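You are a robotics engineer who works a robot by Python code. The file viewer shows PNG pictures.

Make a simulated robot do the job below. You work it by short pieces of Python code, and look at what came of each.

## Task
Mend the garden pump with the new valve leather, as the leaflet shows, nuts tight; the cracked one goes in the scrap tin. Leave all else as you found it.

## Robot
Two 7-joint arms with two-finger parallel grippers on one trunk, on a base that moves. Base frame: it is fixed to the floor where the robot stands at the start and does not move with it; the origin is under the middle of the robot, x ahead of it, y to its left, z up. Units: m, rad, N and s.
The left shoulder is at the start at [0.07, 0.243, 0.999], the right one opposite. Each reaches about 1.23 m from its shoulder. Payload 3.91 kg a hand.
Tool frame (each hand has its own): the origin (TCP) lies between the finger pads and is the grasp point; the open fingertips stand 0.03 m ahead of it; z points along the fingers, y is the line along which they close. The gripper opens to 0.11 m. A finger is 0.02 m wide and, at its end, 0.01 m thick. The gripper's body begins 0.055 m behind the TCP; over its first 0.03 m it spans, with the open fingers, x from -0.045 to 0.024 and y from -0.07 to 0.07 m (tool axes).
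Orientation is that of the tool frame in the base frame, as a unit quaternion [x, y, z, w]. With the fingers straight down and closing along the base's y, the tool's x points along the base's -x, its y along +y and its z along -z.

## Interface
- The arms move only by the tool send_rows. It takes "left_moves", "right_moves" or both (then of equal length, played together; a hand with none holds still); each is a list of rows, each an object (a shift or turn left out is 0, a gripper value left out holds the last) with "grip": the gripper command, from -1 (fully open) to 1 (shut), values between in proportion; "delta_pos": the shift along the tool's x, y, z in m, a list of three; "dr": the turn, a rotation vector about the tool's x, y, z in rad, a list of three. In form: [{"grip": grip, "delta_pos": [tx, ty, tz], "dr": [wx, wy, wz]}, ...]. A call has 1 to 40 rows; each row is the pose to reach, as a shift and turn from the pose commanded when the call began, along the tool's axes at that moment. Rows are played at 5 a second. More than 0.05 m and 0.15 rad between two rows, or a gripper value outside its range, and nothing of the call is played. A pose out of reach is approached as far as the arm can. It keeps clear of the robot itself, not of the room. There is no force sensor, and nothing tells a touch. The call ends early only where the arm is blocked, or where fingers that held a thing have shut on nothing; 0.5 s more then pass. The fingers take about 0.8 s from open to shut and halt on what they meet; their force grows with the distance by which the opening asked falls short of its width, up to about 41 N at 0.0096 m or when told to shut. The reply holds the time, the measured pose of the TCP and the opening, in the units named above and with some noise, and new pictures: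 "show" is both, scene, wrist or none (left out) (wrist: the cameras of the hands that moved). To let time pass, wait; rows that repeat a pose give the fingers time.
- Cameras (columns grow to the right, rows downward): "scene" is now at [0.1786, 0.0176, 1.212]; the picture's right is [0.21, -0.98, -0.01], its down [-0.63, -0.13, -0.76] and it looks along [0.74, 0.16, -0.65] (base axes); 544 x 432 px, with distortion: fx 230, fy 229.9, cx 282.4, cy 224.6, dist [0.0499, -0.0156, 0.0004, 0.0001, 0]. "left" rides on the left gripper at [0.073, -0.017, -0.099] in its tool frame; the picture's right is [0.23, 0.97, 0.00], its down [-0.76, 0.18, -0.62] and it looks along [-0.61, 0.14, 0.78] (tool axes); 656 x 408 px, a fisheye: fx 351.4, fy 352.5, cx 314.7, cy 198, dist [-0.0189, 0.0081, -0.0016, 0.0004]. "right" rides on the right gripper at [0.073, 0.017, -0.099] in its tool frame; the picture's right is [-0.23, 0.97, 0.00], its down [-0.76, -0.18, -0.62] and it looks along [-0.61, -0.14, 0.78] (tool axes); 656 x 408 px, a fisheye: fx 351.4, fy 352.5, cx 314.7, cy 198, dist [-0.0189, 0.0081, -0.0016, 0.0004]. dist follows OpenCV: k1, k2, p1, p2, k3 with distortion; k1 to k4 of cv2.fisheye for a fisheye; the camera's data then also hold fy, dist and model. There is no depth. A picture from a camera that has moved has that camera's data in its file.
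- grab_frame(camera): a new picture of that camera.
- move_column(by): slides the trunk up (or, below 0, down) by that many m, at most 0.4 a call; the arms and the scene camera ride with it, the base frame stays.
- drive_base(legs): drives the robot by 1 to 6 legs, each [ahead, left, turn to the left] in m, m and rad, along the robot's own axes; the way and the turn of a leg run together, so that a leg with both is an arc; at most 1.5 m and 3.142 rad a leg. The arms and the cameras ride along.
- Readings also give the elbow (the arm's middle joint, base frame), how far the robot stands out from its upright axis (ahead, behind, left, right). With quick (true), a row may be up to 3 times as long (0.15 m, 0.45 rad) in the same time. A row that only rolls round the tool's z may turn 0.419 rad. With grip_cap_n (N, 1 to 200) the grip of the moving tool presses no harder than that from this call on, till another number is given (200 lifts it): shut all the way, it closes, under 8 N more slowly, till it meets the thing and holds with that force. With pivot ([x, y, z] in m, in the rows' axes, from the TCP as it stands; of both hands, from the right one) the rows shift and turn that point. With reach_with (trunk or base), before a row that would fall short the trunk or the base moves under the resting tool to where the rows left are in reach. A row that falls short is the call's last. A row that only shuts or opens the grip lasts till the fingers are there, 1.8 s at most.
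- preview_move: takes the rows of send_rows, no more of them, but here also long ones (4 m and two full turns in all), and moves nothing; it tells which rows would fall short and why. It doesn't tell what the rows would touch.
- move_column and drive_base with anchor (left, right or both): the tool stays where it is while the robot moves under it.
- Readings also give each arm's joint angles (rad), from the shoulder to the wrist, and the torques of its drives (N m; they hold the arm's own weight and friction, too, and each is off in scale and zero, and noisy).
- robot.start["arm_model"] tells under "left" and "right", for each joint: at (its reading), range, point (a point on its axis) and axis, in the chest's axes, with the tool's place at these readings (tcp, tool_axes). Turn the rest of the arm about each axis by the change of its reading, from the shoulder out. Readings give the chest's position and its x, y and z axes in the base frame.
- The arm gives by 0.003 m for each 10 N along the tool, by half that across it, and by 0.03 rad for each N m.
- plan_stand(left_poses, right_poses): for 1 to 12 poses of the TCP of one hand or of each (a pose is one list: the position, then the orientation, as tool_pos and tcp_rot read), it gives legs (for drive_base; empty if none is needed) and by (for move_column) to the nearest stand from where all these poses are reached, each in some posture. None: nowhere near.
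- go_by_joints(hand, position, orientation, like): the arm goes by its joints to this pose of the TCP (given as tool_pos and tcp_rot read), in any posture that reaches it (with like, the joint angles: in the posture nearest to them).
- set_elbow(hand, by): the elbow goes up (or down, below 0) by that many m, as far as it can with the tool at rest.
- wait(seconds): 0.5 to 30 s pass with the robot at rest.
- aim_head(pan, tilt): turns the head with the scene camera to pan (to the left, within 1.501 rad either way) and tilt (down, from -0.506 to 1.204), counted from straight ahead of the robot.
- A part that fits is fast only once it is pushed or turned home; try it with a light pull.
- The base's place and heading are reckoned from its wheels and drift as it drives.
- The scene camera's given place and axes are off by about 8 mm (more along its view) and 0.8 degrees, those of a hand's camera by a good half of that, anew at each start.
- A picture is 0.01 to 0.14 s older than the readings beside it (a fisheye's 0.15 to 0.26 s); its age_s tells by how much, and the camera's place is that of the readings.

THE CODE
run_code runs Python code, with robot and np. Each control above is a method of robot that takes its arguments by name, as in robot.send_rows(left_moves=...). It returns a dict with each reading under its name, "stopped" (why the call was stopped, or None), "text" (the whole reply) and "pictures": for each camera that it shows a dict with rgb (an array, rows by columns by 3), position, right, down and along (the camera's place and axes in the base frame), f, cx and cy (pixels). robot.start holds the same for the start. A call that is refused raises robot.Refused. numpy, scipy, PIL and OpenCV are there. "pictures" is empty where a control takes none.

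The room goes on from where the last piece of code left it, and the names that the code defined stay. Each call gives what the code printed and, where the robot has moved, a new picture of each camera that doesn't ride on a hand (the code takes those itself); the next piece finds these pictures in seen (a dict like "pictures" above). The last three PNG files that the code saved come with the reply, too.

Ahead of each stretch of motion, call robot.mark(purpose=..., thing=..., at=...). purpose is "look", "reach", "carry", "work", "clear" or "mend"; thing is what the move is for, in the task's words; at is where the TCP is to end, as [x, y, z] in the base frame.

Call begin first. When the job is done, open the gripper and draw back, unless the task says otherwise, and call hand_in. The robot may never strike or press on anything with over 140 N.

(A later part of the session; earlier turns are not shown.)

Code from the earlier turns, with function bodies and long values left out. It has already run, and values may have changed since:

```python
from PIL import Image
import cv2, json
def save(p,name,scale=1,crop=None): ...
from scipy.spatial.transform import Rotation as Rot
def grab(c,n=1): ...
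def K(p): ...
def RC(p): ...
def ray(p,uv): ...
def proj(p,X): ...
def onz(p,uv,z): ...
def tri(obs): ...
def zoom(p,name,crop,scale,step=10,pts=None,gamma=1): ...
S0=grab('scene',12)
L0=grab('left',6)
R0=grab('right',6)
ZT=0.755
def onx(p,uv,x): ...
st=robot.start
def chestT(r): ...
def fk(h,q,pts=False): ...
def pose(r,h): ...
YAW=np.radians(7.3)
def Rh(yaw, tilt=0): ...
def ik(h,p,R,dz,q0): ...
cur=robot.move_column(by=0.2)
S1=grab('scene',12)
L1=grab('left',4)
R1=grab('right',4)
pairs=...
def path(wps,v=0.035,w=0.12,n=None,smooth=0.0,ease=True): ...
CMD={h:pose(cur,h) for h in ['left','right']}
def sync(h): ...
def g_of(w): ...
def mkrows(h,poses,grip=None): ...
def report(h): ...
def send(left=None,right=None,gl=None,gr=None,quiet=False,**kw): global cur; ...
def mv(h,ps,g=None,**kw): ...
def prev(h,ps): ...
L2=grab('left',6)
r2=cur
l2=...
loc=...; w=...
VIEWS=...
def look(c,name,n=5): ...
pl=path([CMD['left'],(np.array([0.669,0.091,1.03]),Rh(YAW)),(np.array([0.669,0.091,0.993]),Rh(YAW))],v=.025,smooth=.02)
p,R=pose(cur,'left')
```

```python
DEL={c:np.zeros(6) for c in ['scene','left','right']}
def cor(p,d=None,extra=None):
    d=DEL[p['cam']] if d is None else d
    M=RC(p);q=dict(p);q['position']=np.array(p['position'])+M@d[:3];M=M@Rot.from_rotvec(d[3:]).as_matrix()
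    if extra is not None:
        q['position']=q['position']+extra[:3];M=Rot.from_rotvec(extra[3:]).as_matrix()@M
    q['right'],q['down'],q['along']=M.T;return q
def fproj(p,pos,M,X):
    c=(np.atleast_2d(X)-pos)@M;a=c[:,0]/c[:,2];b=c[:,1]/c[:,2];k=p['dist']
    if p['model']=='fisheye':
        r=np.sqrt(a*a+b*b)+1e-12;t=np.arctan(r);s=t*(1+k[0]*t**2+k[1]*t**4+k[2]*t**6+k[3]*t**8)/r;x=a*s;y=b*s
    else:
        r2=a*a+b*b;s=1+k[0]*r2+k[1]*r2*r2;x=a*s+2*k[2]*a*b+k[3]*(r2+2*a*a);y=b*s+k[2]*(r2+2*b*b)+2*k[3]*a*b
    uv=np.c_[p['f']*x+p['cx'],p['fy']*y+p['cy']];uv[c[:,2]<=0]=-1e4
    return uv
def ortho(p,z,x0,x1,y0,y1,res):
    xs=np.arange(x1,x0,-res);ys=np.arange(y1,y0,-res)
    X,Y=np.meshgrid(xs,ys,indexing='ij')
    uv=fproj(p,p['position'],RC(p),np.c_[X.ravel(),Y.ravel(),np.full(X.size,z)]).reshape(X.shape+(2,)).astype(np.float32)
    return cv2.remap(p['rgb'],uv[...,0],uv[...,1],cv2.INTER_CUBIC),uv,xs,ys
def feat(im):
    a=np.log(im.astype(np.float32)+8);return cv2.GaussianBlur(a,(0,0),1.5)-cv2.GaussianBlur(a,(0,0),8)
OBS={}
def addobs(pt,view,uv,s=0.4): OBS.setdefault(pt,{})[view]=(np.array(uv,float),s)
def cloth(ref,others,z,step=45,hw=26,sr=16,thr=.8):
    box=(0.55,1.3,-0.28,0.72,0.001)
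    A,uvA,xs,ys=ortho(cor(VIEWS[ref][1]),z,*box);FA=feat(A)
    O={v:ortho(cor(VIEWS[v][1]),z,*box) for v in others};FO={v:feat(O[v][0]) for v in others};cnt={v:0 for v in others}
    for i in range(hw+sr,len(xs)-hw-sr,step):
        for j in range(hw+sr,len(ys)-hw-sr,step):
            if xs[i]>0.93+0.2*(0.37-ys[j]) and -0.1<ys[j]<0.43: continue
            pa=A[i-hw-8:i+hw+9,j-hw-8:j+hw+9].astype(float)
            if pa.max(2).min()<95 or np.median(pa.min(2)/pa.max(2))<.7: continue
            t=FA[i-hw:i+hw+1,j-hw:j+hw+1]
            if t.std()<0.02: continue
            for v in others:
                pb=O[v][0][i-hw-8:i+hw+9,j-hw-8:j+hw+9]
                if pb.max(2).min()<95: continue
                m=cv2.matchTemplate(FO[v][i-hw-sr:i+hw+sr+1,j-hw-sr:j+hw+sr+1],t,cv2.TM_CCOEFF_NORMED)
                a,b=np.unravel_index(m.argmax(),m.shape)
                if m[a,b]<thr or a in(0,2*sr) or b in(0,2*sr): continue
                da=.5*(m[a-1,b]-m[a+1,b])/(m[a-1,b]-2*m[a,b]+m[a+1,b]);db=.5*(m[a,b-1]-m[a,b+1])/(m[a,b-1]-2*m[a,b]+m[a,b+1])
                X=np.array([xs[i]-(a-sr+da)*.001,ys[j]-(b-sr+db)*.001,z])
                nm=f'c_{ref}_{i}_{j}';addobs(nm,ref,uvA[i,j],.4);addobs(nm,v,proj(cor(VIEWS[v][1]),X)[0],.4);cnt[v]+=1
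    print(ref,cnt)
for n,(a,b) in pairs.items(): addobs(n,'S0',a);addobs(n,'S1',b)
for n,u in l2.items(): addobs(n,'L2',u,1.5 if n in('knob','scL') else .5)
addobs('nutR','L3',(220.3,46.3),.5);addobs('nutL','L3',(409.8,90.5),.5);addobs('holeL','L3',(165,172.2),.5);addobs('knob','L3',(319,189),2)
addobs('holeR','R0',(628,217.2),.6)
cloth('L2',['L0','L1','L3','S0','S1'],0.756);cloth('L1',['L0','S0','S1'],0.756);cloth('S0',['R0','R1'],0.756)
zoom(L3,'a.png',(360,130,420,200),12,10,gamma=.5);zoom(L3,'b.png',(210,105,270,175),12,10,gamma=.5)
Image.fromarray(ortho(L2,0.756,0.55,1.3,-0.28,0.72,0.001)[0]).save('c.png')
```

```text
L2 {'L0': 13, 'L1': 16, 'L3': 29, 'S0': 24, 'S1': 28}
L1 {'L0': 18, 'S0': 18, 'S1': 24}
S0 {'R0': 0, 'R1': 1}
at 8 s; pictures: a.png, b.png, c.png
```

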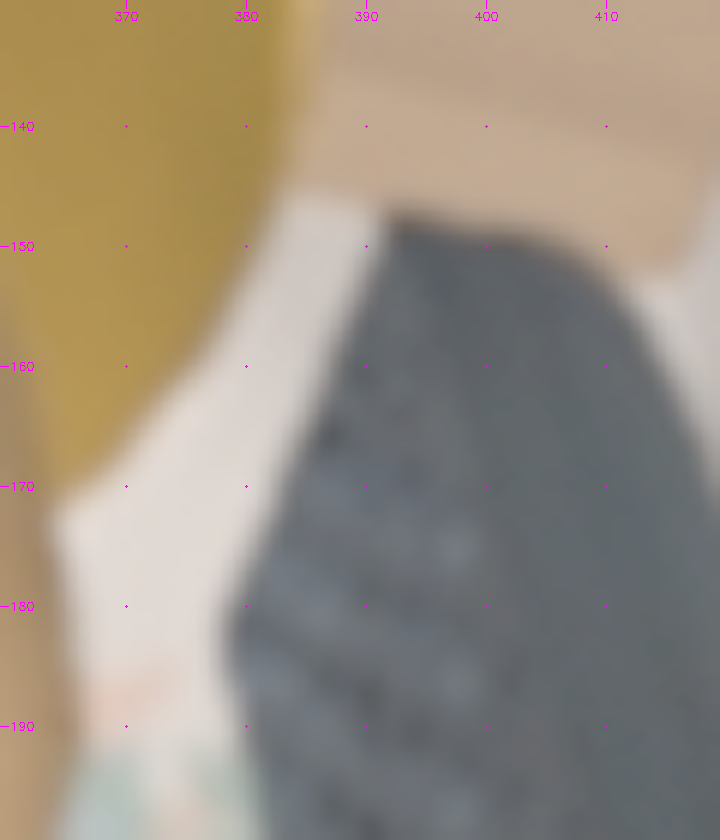

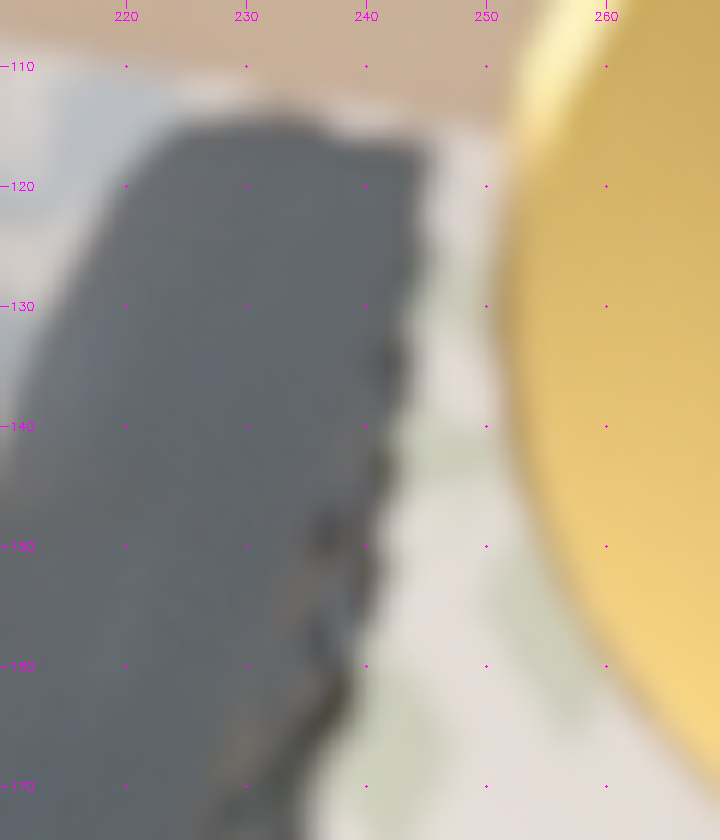

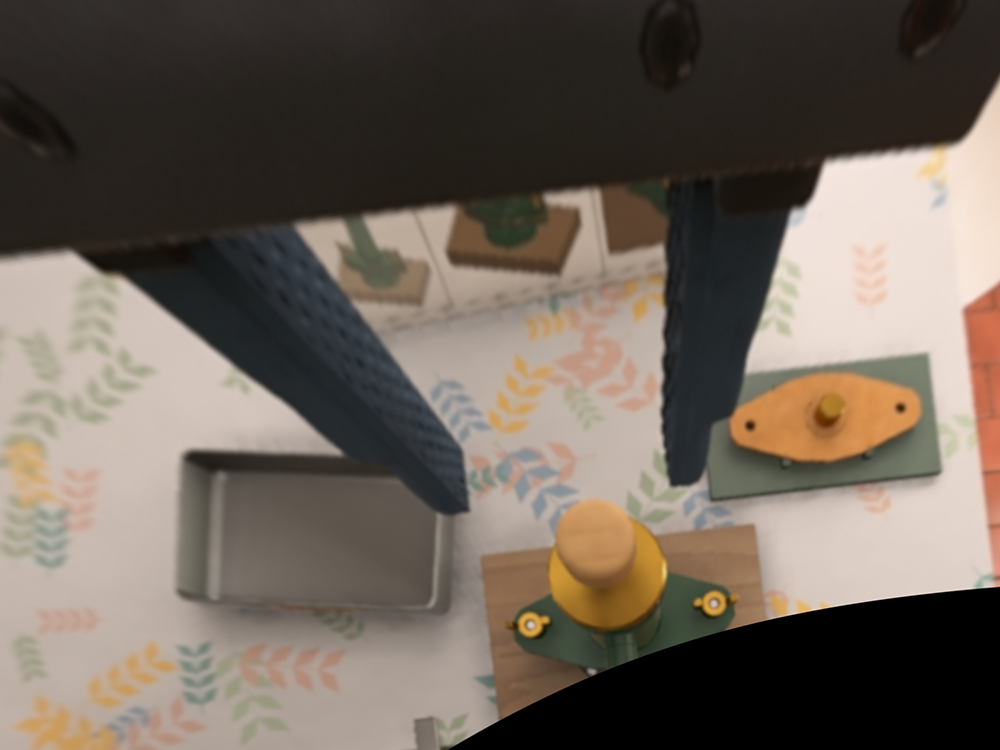

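```python
from scipy.sparse import lil_matrix
for n,p_,r_ in [('L2',L2,r2),('L3',L3,L3['cur'])]:
    p,R=pose(r_,'left');print(n,R.inv().apply(p_['position']-p),(R.inv().as_matrix()@RC(p_)).T.ravel())
def nomM(sg):
    al=-np.array([.073,-.017*sg,-.099+.005]);al/=np.linalg.norm(al)
    ri=np.array([.227*sg,.9739,0]);ri-=al*(ri@al);ri/=np.linalg.norm(ri)
    return np.stack([ri,np.cross(al,ri),al],1)
NOM={'left':(np.array([.073,-.017,-.099]),nomM(1)),'right':(np.array([.073,.017,-.099]),nomM(-1))}
print(NOM['left'][1].T.ravel())
# fingertip corners: cam, (sx, sy, half opening), uv
FT=[('left',(1,1,.055),(443,160.2)),('left',(-1,1,.055),(427.3,193)),('left',(1,-1,.055),(186.3,106.7)),('left',(-1,-1,.055),(185,146)),
    ('left',(1,1,.0297),(392,147)),('left',(-1,1,.0297),(377.8,181.5)),('left',(1,-1,.0297),(245.6,116.6)),
    ('right',(1,1,.055),(446.7,105)),('right',(-1,1,.055),(448.3,145)),('right',(1,-1,.055),(182.3,161.3)),('right',(-1,-1,.055),(199.3,194.3))]
PT={};EX={}
def ba(sp=.0006,sr=.002,verbose=True):
    global ZT,FG
    names=[n for n in OBS if len(OBS[n])>=2];vs=sorted({v for n in names for v in OBS[n]});cams=['scene','left','right']
    X0=[]
    for n in names:
        if n.startswith('c_'):
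            v=list(OBS[n])[0];X0.append(onz(cor(VIEWS[v][1]),OBS[n][v][0],ZT))
        else: X0.append(tri([(cor(VIEWS[v][1]),o[0]) for v,o in OBS[n].items()])[0])
    isc=np.array([n.startswith('c_') for n in names]);nv=len(vs);o0=22+6*nv
    x0=np.r_[np.concatenate([DEL[c] for c in cams]),ZT,.0093,0.0,.029,np.zeros(6*nv),np.ravel(X0)]
    D=[]
    for v in vs:
        idx=[i for i,n in enumerate(names) if v in OBS[n]];p=VIEWS[v][1]
        D.append((p,RC(p),cams.index(p['cam']),np.array(idx),np.array([OBS[names[i]][v][0] for i in idx]),np.array([OBS[names[i]][v][1] for i in idx])))
    def f(x):
        X=x[o0:].reshape(-1,3);out=[]
        for k,(p,M,c,idx,uv,s) in enumerate(D):
            d=x[6*c:6*c+6];e=x[22+6*k:28+6*k]
            out.append(((fproj(p,p['position']+M@d[:3]+e[:3],cv2.Rodrigues(e[3:])[0]@M@cv2.Rodrigues(d[3:])[0],X[idx])-uv)/s[:,None]).ravel())
        out.append((X[isc,2]-x[18])/.0002)
        for c,(sx,sy,w),uv in FT:
            d=x[6*cams.index(c):][:6];t,M=NOM[c]
            out.append((fproj(L0,t+M@d[:3],M@cv2.Rodrigues(d[3:])[0],[sx*x[19],sy*(w+x[20]),x[21]])[0]-uv)/.8)
        out.append(x[:18]/np.r_[[.006]*3,[.01]*3,[.003]*3,[.006]*3,[.003]*3,[.006]*3]);out.append((x[19:22]-[.0097,0,.0295])/[.001,.001,.001])
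        out.append(x[22:o0]/np.tile([sp]*3+[sr]*3,nv))
        return np.concatenate(out)
    nobs=sum(2*len(d[3]) for d in D);rowpt=np.r_[np.concatenate([np.repeat(d[3],2) for d in D]),np.where(isc)[0]]
    x=x0.copy()
    import scipy.sparse as sps, scipy.sparse.linalg as spl
    for it in range(14):
        r=f(x);J=np.zeros((len(r),o0))
        for j in range(o0):
            y=x.copy();y[j]+=1e-6;J[:,j]=(f(y)-r)/1e-6
        rows=[];cols=[];vals=[]
        for a in range(3):
            y=x.copy();y[o0+a::3]+=1e-6;g=((f(y)-r)/1e-6)[:len(rowpt)];rows+=list(range(len(rowpt)));cols+=list(3*rowpt+a);vals+=list(g)
        J=sps.hstack([sps.csr_matrix(J),sps.csr_matrix((vals,(rows,cols)),shape=(len(r),len(x)-o0))]).tocsr()
        w=np.ones(len(r))
        if it>0: w[:nobs]=1/(1+(r[:nobs]/2.5)**2)
        H=(J.T@sps.diags(w)@J).tocsc();x-=spl.spsolve(H,J.T@(w*r))
    r=f(x)
    for i,c in enumerate(cams): DEL[c]=x[6*i:6*i+6].copy()
    ZT=x[18];FG=x[19:22]
    for i,n in enumerate(names): PT[n]=x[o0+3*i:o0+3*i+3].copy()
    for k,v in enumerate(vs): EX[v]=x[22+6*k:28+6*k].copy()
    if verbose:
        print('ZT',ZT,'finger',FG,'med res',np.median(abs(r[:nobs])))
        for c in cams: print(c,DEL[c])
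        for v in vs: print('  ',v,(EX[v]*1000).round(1))
        for n in names:
            if not n.startswith('c_'): print(n,PT[n])
ba()
```

```text
L2 [ 0.0734 -0.0183 -0.0978] [ 0.2254  0.9743 -0.001  -0.762   0.1756 -0.6233 -0.6071  0.1413  0.782 ]
L3 [ 0.0737 -0.0169 -0.0973] [ 0.2271  0.9739 -0.0005 -0.7622  0.1774 -0.6225 -0.6062  0.1418  0.7826]
[ 0.2269  0.9739  0.0001 -0.7615  0.1775 -0.6234 -0.6072  0.1414  0.7819]
ZT 0.7554882704760647 finger [0.0094 0.0012 0.0289] med res 0.14904309500144564
scene [-0.0008  0.0002 -0.008   0.0005  0.0003  0.0053]
left [-0.0003 -0.0015  0.0004 -0.0009 -0.0003 -0.001 ]
right [ 0.0022 -0.0025  0.0051 -0.0032 -0.0112  0.0046]
   L0 [ 0.1  0.6 -0.6 -0.5 -0.3 -0.1]
   L1 [-0.5 -0.8  0.2 -1.   2.6  0.7]
   L2 [ 0.3  0.2 -0.9  0.2 -0.6  0.3]
   L3 [ 0.   0.1  1.3  1.8 -1.6 -0.6]
   R0 [-0.  0.  0.  0. -0.  0.]
   R1 [ 0.1 -0.2 -0.1 -1.2 -0.4 -1.4]
   S0 [-0.1  0.1 -0.   0.2 -0.2  0.1]
   S1 [ 0.  -0.1  0.1 -0.1  0.2 -0.2]
nutL [0.6589 0.1622 0.8456]
nutR [0.6756 0.0195 0.8461]
knob [0.6659 0.0901 0.996 ]
cap [0.6654 0.0902 0.9529]
holeL [ 0.862  -0.0255  0.7733]
holeR [ 0.8793 -0.1688  0.7736]
wt [ 0.8705 -0.0969  0.789 ]
bNL [0.5622 0.2051 0.7889]
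bNR [ 0.5964 -0.0466  0.7845]
matFL [0.9123 0.023  0.7616]
scL [0.6261 0.1221 0.7927]
scR [0.6364 0.051  0.7906]
at 8 s; pictures: none, as the robot has not moved
```

```python
ps=[robot.grab_frame(camera='left')['pictures']['left'] for _ in range(10)]
print(np.std([q['position'] for q in ps],0),np.std([q['along'] for q in ps],0))
def tcp_of(p):
    t,M=NOM[p['cam']];R=Rot.from_matrix(RC(p)@M.T);return np.array(p['position'])-R.apply(t),R
print(tcp_of(L3)[0],pose(cur,'left')[0])
CMD['left']=((tcp_of(L3)[0]+pose(cur,'left')[0])/2,pose(cur,'left')[1])
GP=np.array([0.667,0.0906,0.994])
mv('left',[(GP,Rh(YAW))]*2,[g_of(.05),1])
look('left','L4')
robot.mark(purpose='work',thing='plunger, drawn out of the barrel',at=list(GP+[0,0,.12]))
mv('left',path([CMD['left'],(GP+[0,0,.12],Rh(YAW))],v=.014),1)
look('left','L5');look('scene','S5',8)
print(tcp_of(L4)[0],tcp_of(L5)[0])
save(L5,'l.png',2)
zoom(S5,'a.png',(250,150,350,300),7,10,gamma=.7)
```

```text
[0. 0. 0.] [0. 0. 0.]
[0.6682 0.0897 0.9917] [0.6691 0.0897 0.9935]
left t 8.6 pos [0.6669 0.0905 0.9942] err mm [-0.1 -0.1  0.2] rot err [-0.004 -0.    -0.001] w 0.0331 stopped None
   q [1.452, 0.723, -1.429, 2.103, 1.499, -1.658, 1.494] tau [49.21, -0.45, 21.36, 2.49, 0.23, 0.23, -0.14]
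left t 11.1 pos [0.666  0.0896 1.1149] err mm [-1.  -1.   0.9] rot err [-0.002  0.002 -0.001] w 0.0331 stopped None
   q [1.587, 0.705, -1.333, 2.084, 1.677, -1.77, 1.515] tau [50.34, -1.07, 22.49, -0.86, 0.17, 0.43, -0.2]
[0.6674 0.0897 0.9929] [0.6651 0.0882 1.1135]
at 11 s; pictures: scene, l.png, a.png
```

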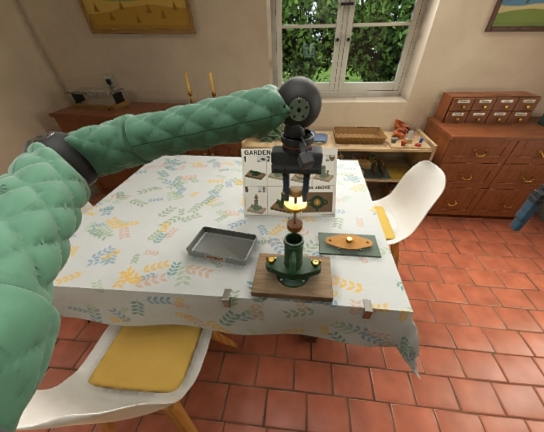

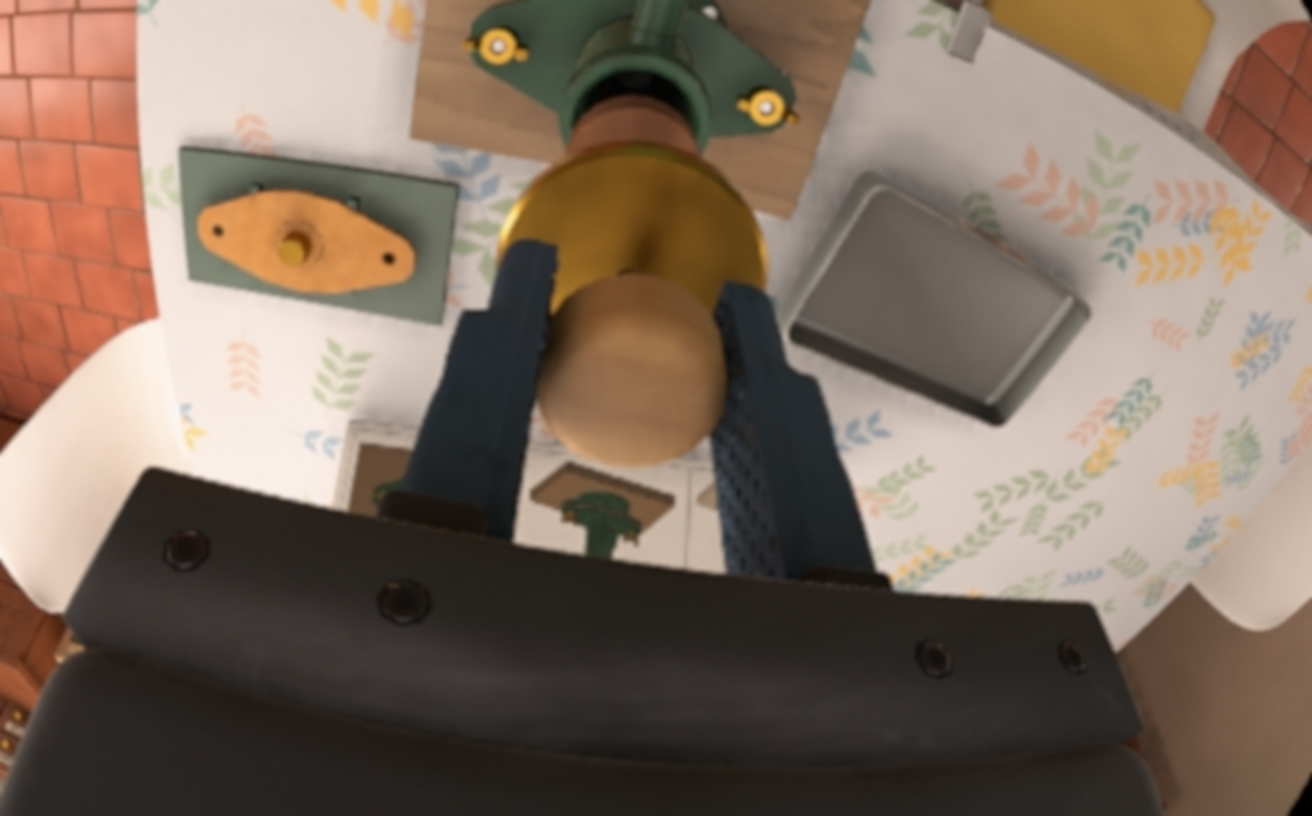

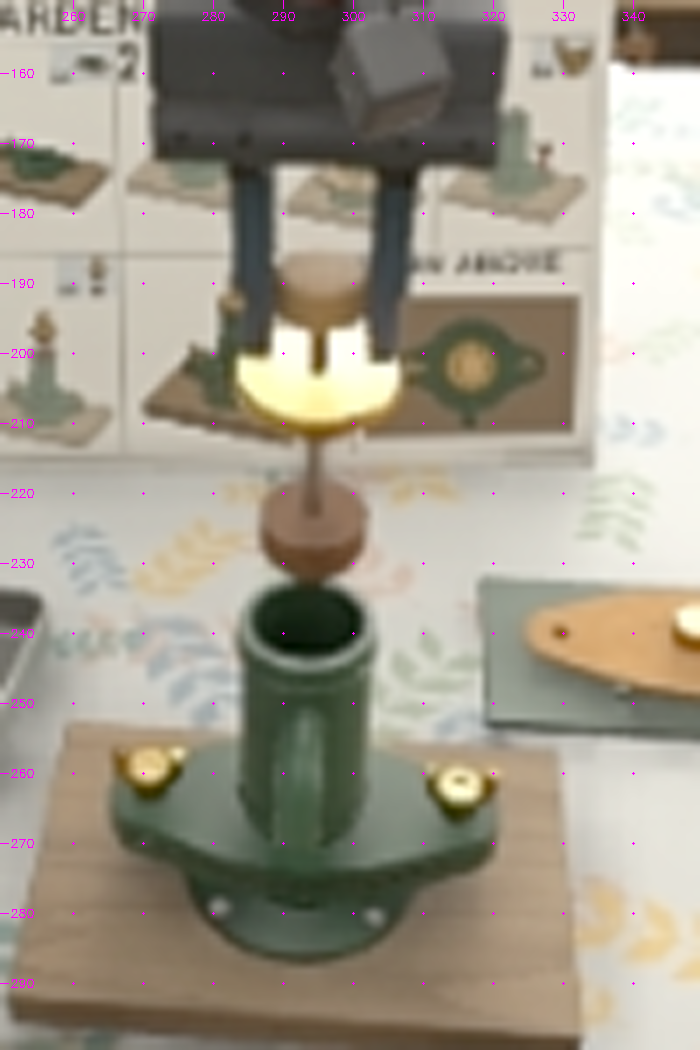

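```python
def circ(c,r,n=60): 
    t=np.linspace(0,2*np.pi,n);return np.array(c)+r*np.c_[np.cos(t),np.sin(t),0*t]
def over(p,name,crop,scale,lines,gamma=.7,step=10,raw=False):
    zoom(p,name,crop,scale,step,gamma=gamma);im=np.array(Image.open(name));q=p if raw else cor(p)
    for l in lines:
        uv=((proj(q,l)-crop[:2]+.5)*scale*16).astype(np.int32)
        if len(uv)==1: cv2.circle(im,tuple(int(a) for a in uv[0]),32,(0,255,255),-1,cv2.LINE_AA,4)
        else: cv2.polylines(im,[uv],False,(0,255,255),1,cv2.LINE_AA,4)
    Image.fromarray(im).save(name)
C=np.array([0.667,0.0906])
q=cor(S5)
for n,uv,dx in [('piston top c',(294.4,223.2),0),('piston top back',(294.4,217.7),.0195),('piston bottom front',(294,232.4),-.0195),('barrel bore c',(293.4,238.2),0),('cap c',(295,202.4),0)]:
    print(n,onx(q,uv,0.666+dx))
print(onx(q,(286.7,223.2),.666)-onx(q,(302,223.2),.666),onx(q,(285.4,238.2),.666)-onx(q,(301.4,238.2),.666),onx(q,(283.2,239.2),.666)-onx(q,(303.3,239.2),.666))
print('body w',onx(q,(271.7,172),.642)-onx(q,(320.8,173),.656))
over(S5,'a.png',(265,180,325,280),11,[circ([.666,.09,0.979],.0195),circ([.666,.09,1.002],.0195),circ([.667,.0906,.945],.0225),circ([.667,.0906,.83],.028)])
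over(L5,'b.png',(225,0,405,110),7,[circ([.666,.09,0.979],.0195),circ([.666,.09,1.002],.0195),circ([.667,.0906,.945],.0225),circ([.667,.0906,.83],.028)])
over(S0,'c.png',(255,165,335,245),12,[circ([.667,.0906,.945],.028),circ([.667,.0906,.83],.028)]+[circ(np.r_[PT[n][:2],z],r) for n in['nutL','nutR'] for z,r in[(.846,.0095),(.83,.0085)]])
```

```text
piston top c [0.666  0.0885 1.0033]
piston top back [0.6855 0.0919 1.0071]
piston bottom front [0.6465 0.086  0.9864]
barrel bore c [0.666  0.0903 0.9451]
cap c [0.666  0.0885 1.0737]
[ 0.      0.0431 -0.0069] [-0.      0.0478 -0.0088] [-0.      0.0603 -0.0112]
body w [-0.014   0.1103 -0.0006]
at 11 s; pictures: a.png, b.png, c.png
```

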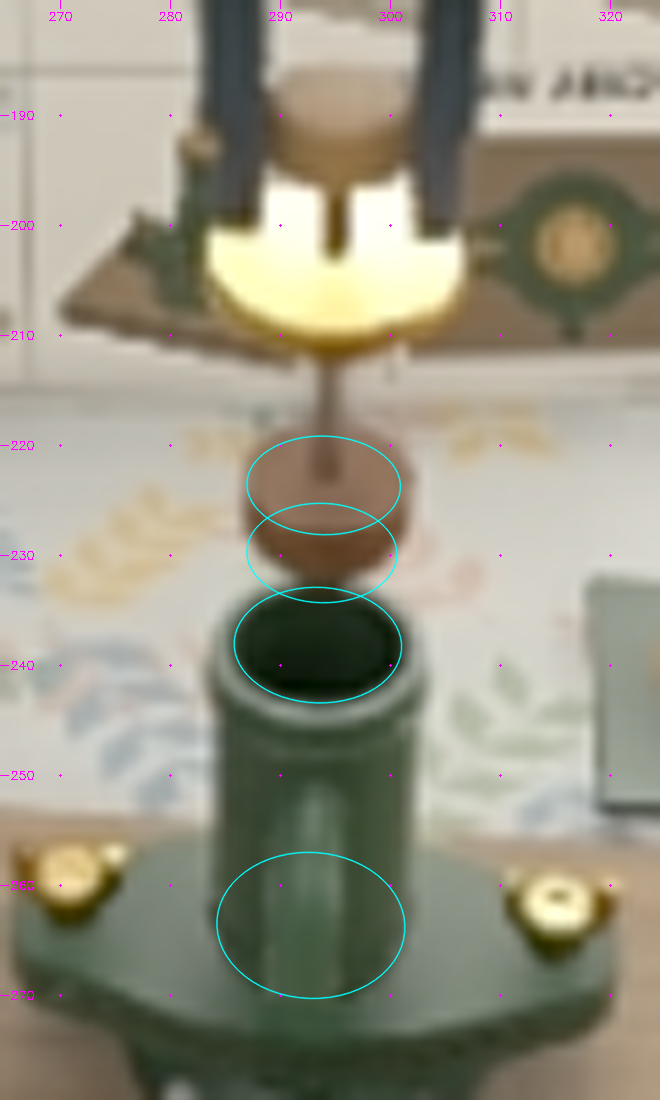

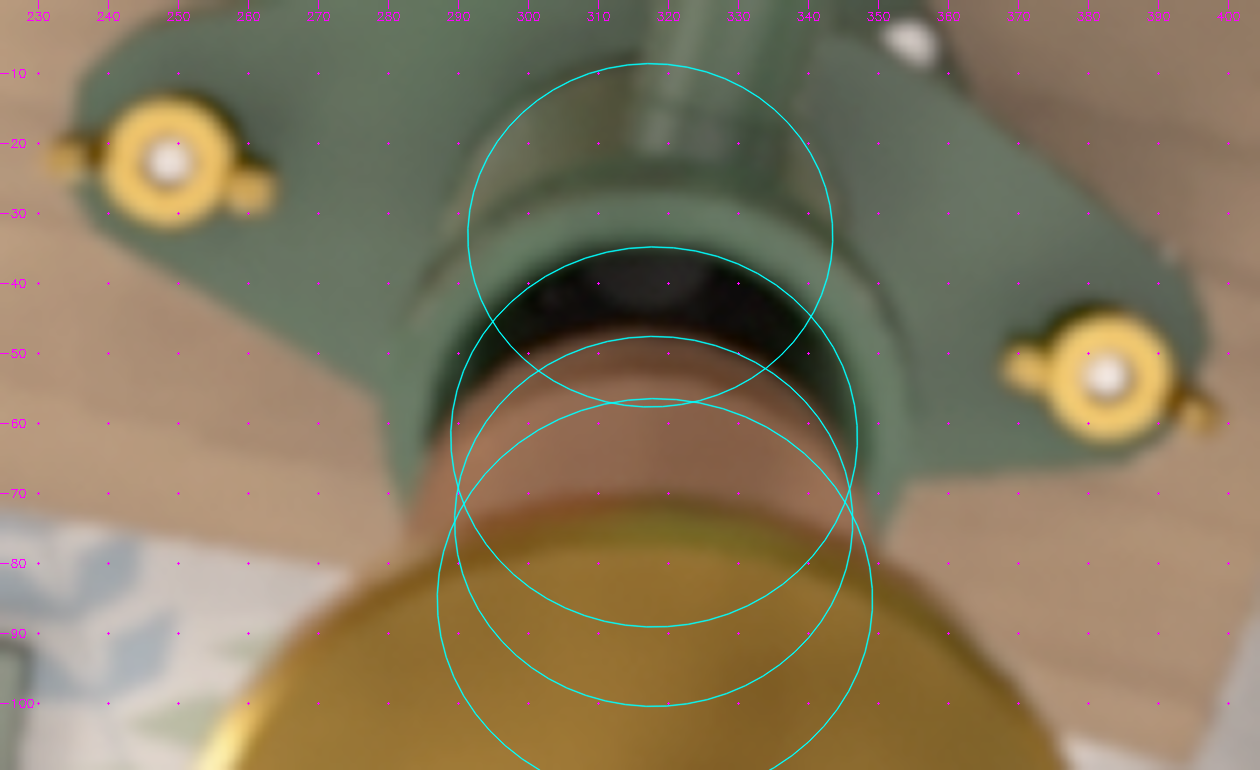

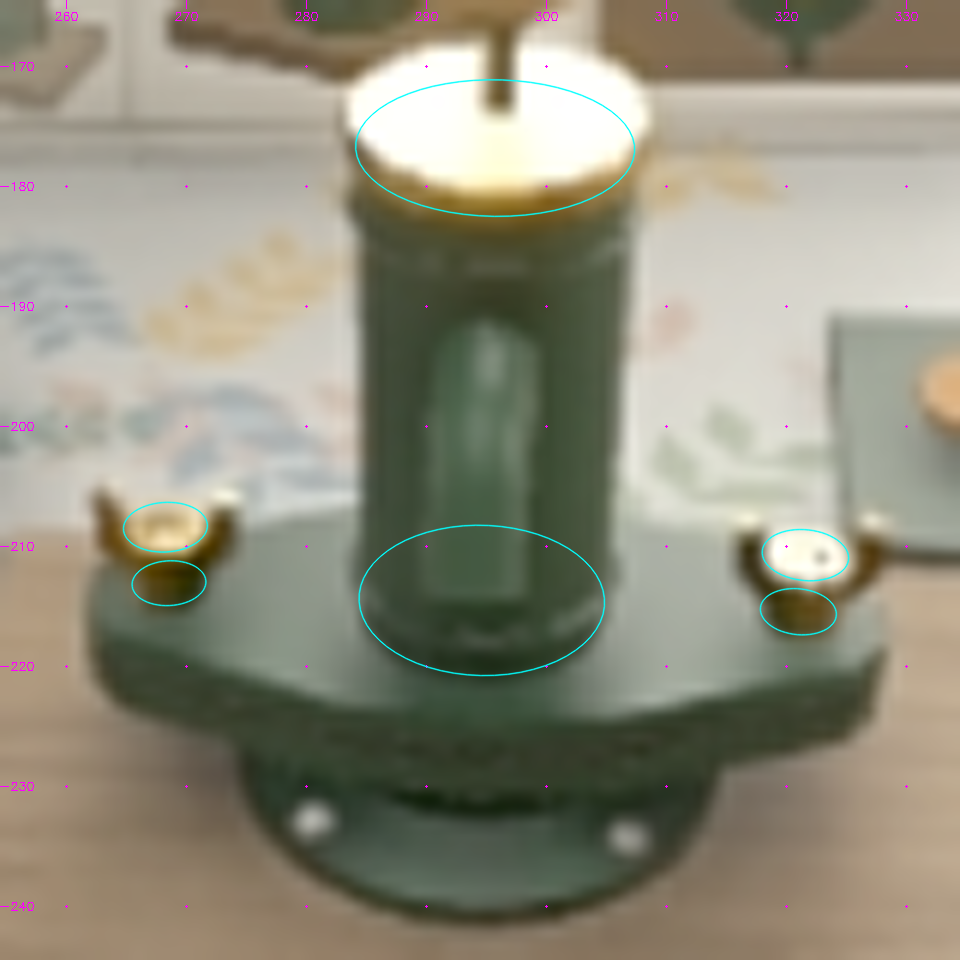

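```python
print('spout tip',tri([(cor(S0),(294,214.5)),(cor(S1),(292,270.5))]), 'spout root',onx(cor(S0),(295,191),.639))
d=PT['nutL']-PT['nutR'];YAW=np.arctan2(-d[0],d[1]);print(np.degrees(YAW))
ex=np.array([np.cos(YAW),np.sin(YAW),0]);ey=np.array([-np.sin(YAW),np.cos(YAW),0])
def boxpts(x,y,z,s=.004):
    g=[np.linspace(a,b,max(2,int(abs(b-a)/s)+1)) for a,b in(x,y,z)]
    P=np.stack(np.meshgrid(*g,indexing='ij'),-1);m=np.ones(P.shape[:3],bool);m[1:-1,1:-1,1:-1]=False;return P[m]
def sph(c,r,n=300):
    v=np.random.RandomState(0).randn(n,3);return c+r*v/np.linalg.norm(v,axis=1)[:,None]
def handpts(h,w):
    F=[boxpts((-.01,.01),(s*w/2,s*(w/2+.01)),(0,.03)) for s in(1,-1)]+[boxpts((-.01,.01),(s*w/2,s*(w/2+.016)),(-.055,0.005)) for s in(1,-1)]
    B=[boxpts((-.045,.024),(-.056,.056),(-.11,-.055)),sph(NOM[h][0],.026),sph([0,0,-.19],.055),sph([0,0,-.125],.037)]
    return np.vstack(F),np.vstack(B)
def dpump(X):
    L=np.c_[(X-np.r_[C,0])@ex,(X-np.r_[C,0])@ey,X[:,2]]
    a=np.hypot(L[:,0],L[:,1])-.030;b=L[:,2]-.945
    d1=np.where(b>0,np.hypot(np.maximum(a,0),b),a)
    qq=np.abs(L-[-.04,0,.895])-[.02,.0,.018];d2=np.linalg.norm(np.maximum(qq,0),axis=1)-.0105
    return np.minimum(d1,d2)
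F,B=handpts('right',.04);N=np.r_[C,.842]-.072*ey
A=np.arange(-30,211,15);print('a      ',A)
for mode in ['ii','i']:
  for th in [25,35,45,50,55,60,65]:
    o=[]
    for a in A:
        R=Rh(YAW-np.radians(a),np.radians(th))
        if mode=='i': R=R*Rot.from_euler('z',np.pi)
        p=N-R.apply([0,0,.022]);o.append(int(1000*dpump(p+R.apply(np.vstack([F,B]))).min()))
    print(mode,th,np.array(o),'zmin',(p+R.apply(F))[:,2].min().round(3),(p+R.apply(B))[:,2].min().round(3))
```

```text
spout tip (array([0.5956, 0.0815, 0.885 ]), [0.00015163736355223978, 0.0001516373635522433]) spout root [0.639  0.0871 0.9221]
6.651767691269258
a       [-30 -15   0  15  30  45  60  75  90 105 120 135 150 165 180 195 210]
ii 25 [-23 -16 -10   2  10  13  17  19  22  25  20  13  10   2 -10 -16 -23] zmin 0.831 0.893
ii 35 [-23 -15   0   9   9  13  19  26  32  26  19  13   9   9   0 -15 -23] zmin 0.83 0.879
ii 45 [-23  -6   6   9   9  13  19  26  32  26  19  13   9   9   5 -10 -23] zmin 0.829 0.865
ii 50 [-20  -1   6  10   9  13  20  27  32  27  20  13   9  10   5 -10 -20] zmin 0.829 0.857
ii 55 [-15   3   6  10  10  13  20  27  32  27  20  13  10  10   5 -10 -15] zmin 0.829 0.849
ii 60 [-10   3   7  10  10  14  20  27  33  27  20  14  10  10   5 -10 -10] zmin 0.829 0.842
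ii 65 [ -5   3   7  10  10  14  21  28  33  28  21  14  10  10   5 -10 -10] zmin 0.83 0.834
i 25 [-23 -16 -13 -12  -1  12  20  27  32  27  20  12  -1 -12 -13 -16 -23] zmin 0.831 0.895
i 35 [-23 -16 -12   0   9  13  19  26  32  26  19  13   9   0 -12 -16 -23] zmin 0.83 0.873
i 45 [-23 -15  -2   9   9  13  19  26  32  26  19  13   9   9  -2 -15 -23] zmin 0.829 0.85
i 50 [-23 -12   4  10   9  13  20  27  32  27  20  13   9  10   4 -12 -23] zmin 0.829 0.838
i 55 [-23  -6   6  10  10  13  20  27  32  27  20  13  10  10   5 -10 -23] zmin 0.829 0.826
i 60 [-19  -1   7  10  10  14  20  27  33  27  20  14  10  10   5 -10 -19] zmin 0.829 0.813
i 65 [-13   3   7  10  10  14  21  28  33  28  21  14  10  10   5 -10 -13] zmin 0.83 0.801
at 11 s; pictures: none, as the robot has not moved
```

```python
def orth_img(p,c,z,half,res,name,grid=.01,gamma=.8):
    im,uv,xs,ys=ortho(p,z,c[0]-half[0],c[0]+half[0],c[1]-half[1],c[1]+half[1],res)
    im=(255*(im/255.)**gamma).astype(np.uint8).copy()
    for x in np.arange(np.ceil(xs[-1]/grid)*grid,xs[0],grid):
        i=int(round((xs[0]-x)/res));cv2.putText(im,f'{x:.3f}',(2,i+4),0,.38,(255,0,255),1)
        for y in np.arange(np.ceil(ys[-1]/grid)*grid,ys[0],grid):
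            j=int(round((ys[0]-y)/res));cv2.circle(im,(j,i),1,(255,0,255),-1);cv2.putText(im,f'{y:.3f}',(j-18,12),0,.35,(255,0,255),1)
    if name: Image.fromarray(im).save(name)
    return im
orth_img(cor(L3,extra=EX['L3']),C,0.856,(.03,.1),.00015,'a.png')
TH=np.radians(52)
SG={'left':1,'right':-1}
def Rn(h,a,th=None): return Rh(YAW+SG[h]*np.radians(a),TH if th is None else th)*Rot.from_euler('z',np.pi)
NUT={'left':np.array([0.6589,0.1621,0.843]),'right':np.array([0.6756,0.0193,0.843])}
GO=0.021
def npose(h,a,dz=0,back=0,N=None):
    R=Rn(h,a);N=NUT[h] if N is None else N
    return (N+[0,0,dz]-R.apply([0,0,GO+back]),R)
def pv(h,ps):
    # long rows: keep each turn below pi from the start by letting the preview interpolate
    r=robot.preview_move(**{h+'_moves':mkrows(h,ps)});print(h,r['text'])
for h in ['right','left']:
    pv(h,[npose(h,90,0,.07),npose(h,90)]+[npose(h,a) for a in [60,30,15,0,30,60,90,120,150,165,180]])
for dz in [0.2,0.3,0.4]:
  for h in ['left','right']:
    q=np.array(cur[h+'_joint angles']);q[6]=-.7
    q,e=ik(h,*npose(h,90),dz,q);q9=q.copy()
    for a in [45,0]:
        q,e=ik(h,*npose(h,a),dz,q)
    print(dz,h,0,q.round(2),round(e,3));q=q9
    for a in [135,180]:
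        q,e=ik(h,*npose(h,a),dz,q)
    print(dz,h,180,q.round(2),round(e,3))
```

```text
right right hand would fall short: row 6, 7 (row 6: the arm would meet the other arm; short by 0.002 m and 2.653 rad; another posture of the arm reaches the last pose; with reach_with the robot looks for a place from which the rows are in reach)
left left hand would fall short: row 6, 7 (row 6: joint 3, 7 at its end (1 is at the shoulder); short by 0.002 m and 0.908 rad; another posture of the arm reaches the last pose; with reach_with the robot looks for a place from which the rows are in reach)
0.2 left 0 [ 1.15  0.66 -1.38  1.57  2.04 -1.96 -2.  ] 0.0
0.2 left 180 [ 0.32  0.59 -0.7   2.31 -0.05 -1.57  0.96] 0.0
0.2 right 0 [ 1.25  0.32 -1.51  1.38  2.05 -1.98 -2.07] 0.0
0.2 right 180 [ 0.16  0.02 -0.56  2.17 -0.27 -1.47  0.39] 0.0
0.3 left 0 [ 1.08  0.62 -1.43  1.46  1.94 -1.89 -2.12] 0.0
0.3 left 180 [ 0.02  0.35 -0.46  2.19 -0.24 -1.32  0.69] 0.0
0.3 right 0 [ 1.11  0.28 -1.47  1.27  1.88 -1.98 -2.16] 0.0
0.3 right 180 [-0.03 -0.12 -0.43  2.06 -0.34 -1.19  0.23] 0.0
0.4 left 0 [ 1.    0.56 -1.47  1.32  1.85 -1.84 -2.24] 0.0
0.4 left 180 [-0.16  0.04 -0.23  2.04 -0.32 -1.02  0.39] 0.0
0.4 right 0 [ 0.98  0.21 -1.42  1.1   1.7  -1.98 -2.29] 0.0
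0.4 right 180 [-0.16 -0.31 -0.24  1.92 -0.35 -0.91 -0.  ] 0.0
at 11 s; pictures: scene, a.png
```

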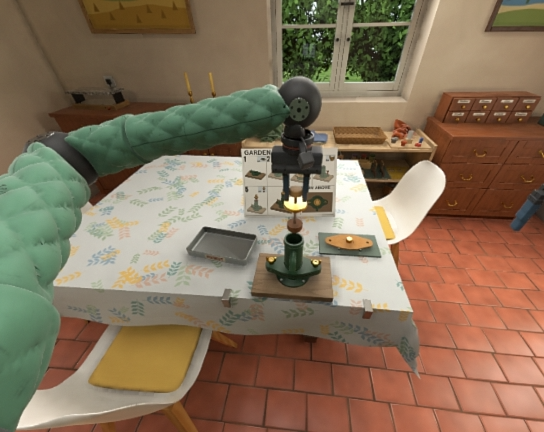

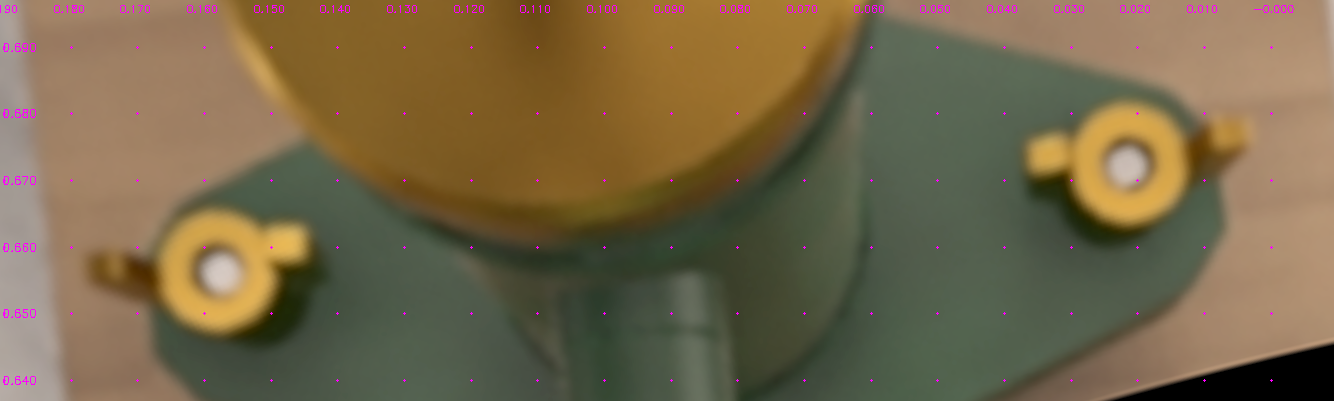

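```python
def mkrows(h,poses,grip=None):
    p0,r0=CMD[h];rows=[];last=np.zeros(3)
    for i,(p,r) in enumerate(poses):
        rv=(r0.inv()*r).as_rotvec();n=np.linalg.norm(rv)
        if n>1e-6:
            alt=rv*(1-2*np.pi/n)
            if np.linalg.norm(alt-last)<np.linalg.norm(rv-last): rv=alt
        last=rv
        d={'delta_pos':r0.inv().apply(p-p0).tolist(),'dr':rv.tolist()}
        g=grip[i] if isinstance(grip,(list,np.ndarray)) else grip
        if g is not None: d['grip']=float(g)
        rows.append(d)
    return rows
RPL=CMD['left'][1]
PP=np.array([0.895,0.170,ZT+0.127])
pr=path([CMD['right'],(np.array([0.695,-0.14,0.975]),Rn('right',90)),npose('right',90,0,.07)],smooth=.05)
pl=path([CMD['left'],(np.array([0.79,0.133,1.09]),RPL),(PP+[0,0,.09],RPL),(PP+[0,0,.014],RPL)],smooth=.05,n=len(pr))
print(len(pr));pv('right',pr);pv('left',pl)
robot.mark(purpose='carry',thing='plunger, stood on the table',at=list(PP))
send(left=pl,right=pr,gl=1,gr=np.linspace(-1,g_of(.044),len(pr)))
look('left','L6');look('right','R6');look('scene','S6')
save(L6,'l.png',1.5);save(R6,'r.png',2);Image.open('r.png').rotate(180).save('r.png')
```

```text
20
right every row is in reach
left every row is in reach
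left t 15.6 pos [0.8936 0.1677 0.8964] err mm [-1.4 -2.3 -0.1] rot err [ 0.    -0.004 -0.001] w 0.0331 stopped None
   q [1.395, 0.641, -1.473, 1.545, 1.403, -1.539, 1.023] tau [60.02, 0.09, 25.74, 6.13, 0.27, 0.18, -0.24]
right t 15.6 pos [ 0.6853 -0.0539  0.8997] err mm [ 1.4 -2.   0.7] rot err [0.003 0.003 0.005] w 0.0441 stopped None
   q [0.654, 0.665, -0.731, 2.002, 1.581, -1.264, -0.763] tau [29.37, 14.92, 8.87, 9.73, 0.57, 0.77, 0.26]
at 16 s; pictures: scene, l.png, r.png
```

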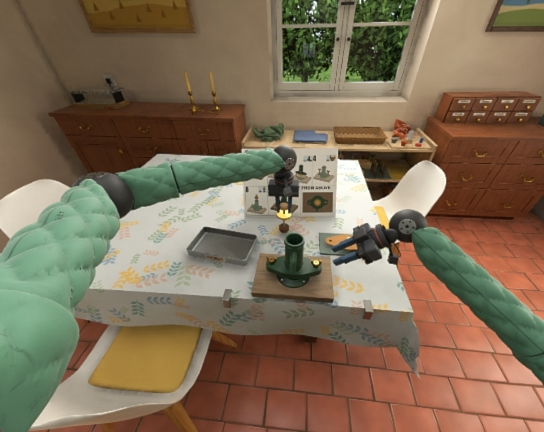

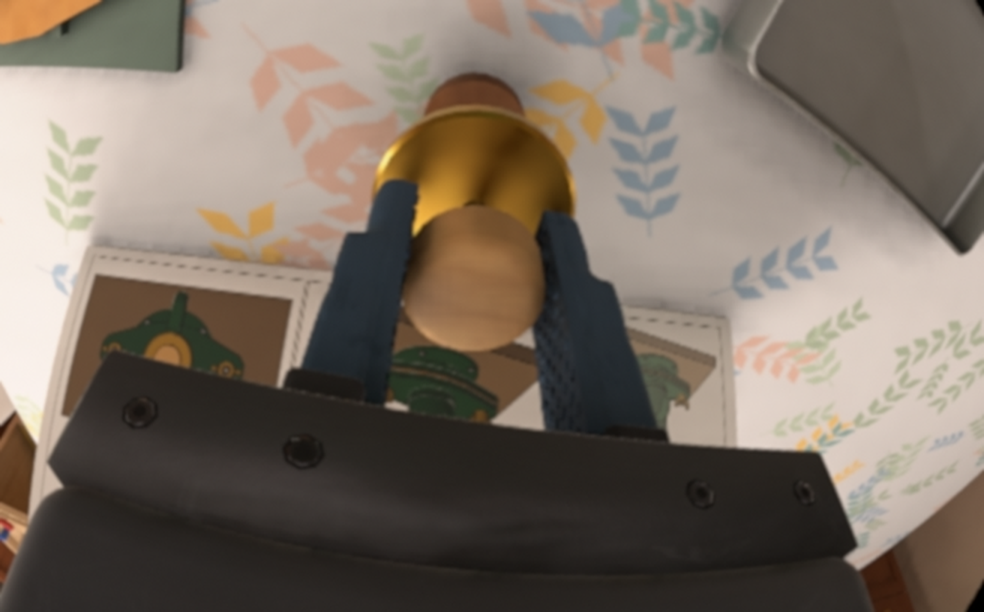

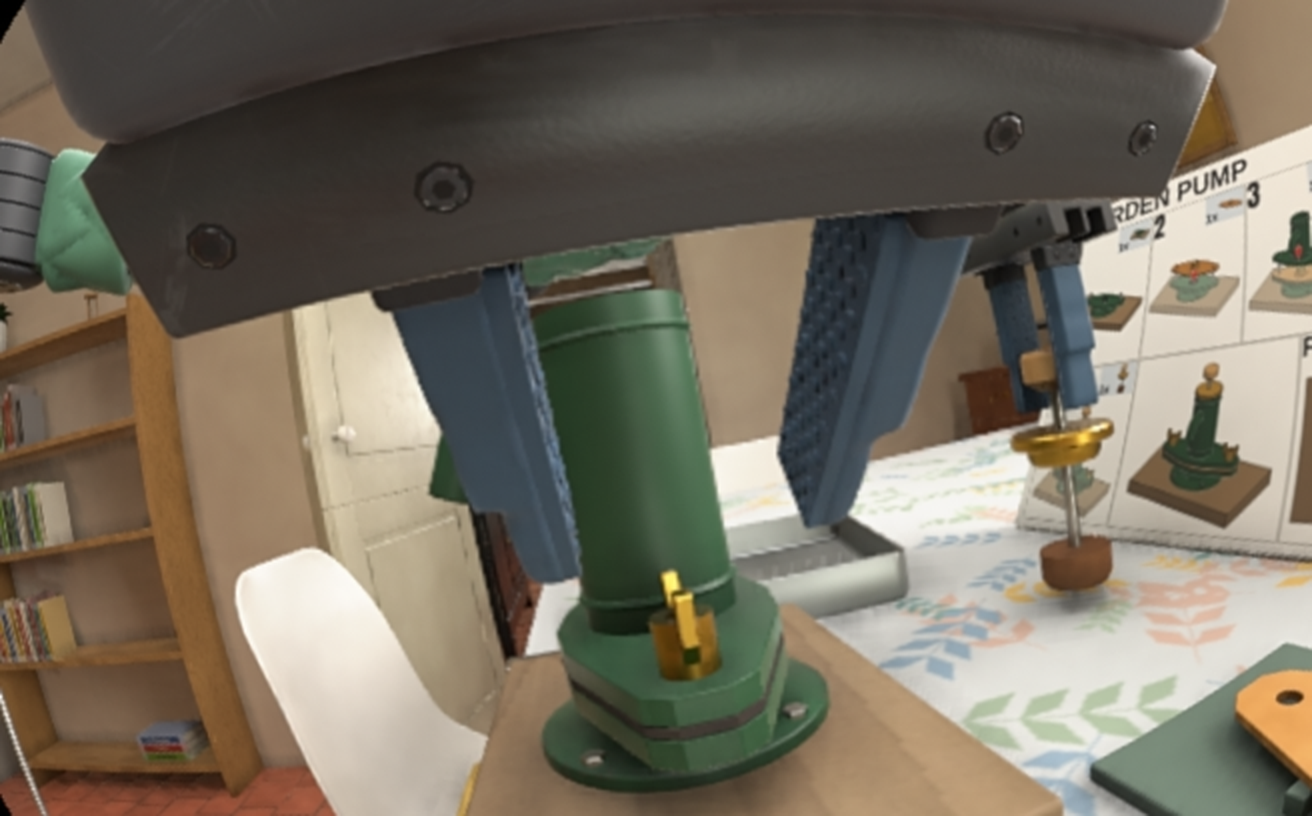

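```python
addobs('nutR','L5',(248.5,22.7),.5);addobs('nutL','L5',(383,53.5),.5);addobs('scL','L5',(354.6,5.5),.7)
cloth('L5',['L2','L6','R6','S1'],ZT);cloth('L6',['L0','R6'],ZT,step=30)
p=pose(cur,'left')[0]
over(R6,'a.png',(85,100,165,245),7,[circ(p-[0,0,.127],.0215),circ(p-[0,0,.110],.0215),circ(p-[0,0,.041],.031)])
n=NUT['right']
over(R6,'b.png',(235,5,390,135),8,[circ([n[0],n[1],.846],.0095),circ([n[0],n[1],.829],.0095)])
zoom(R6,'c.png',(0,0,130,100),8)
```

```text
L5 {'L2': 29, 'L6': 11, 'R6': 0, 'S1': 31}
L6 {'L0': 38, 'R6': 5}
at 16 s; pictures: a.png, b.png, c.png
```

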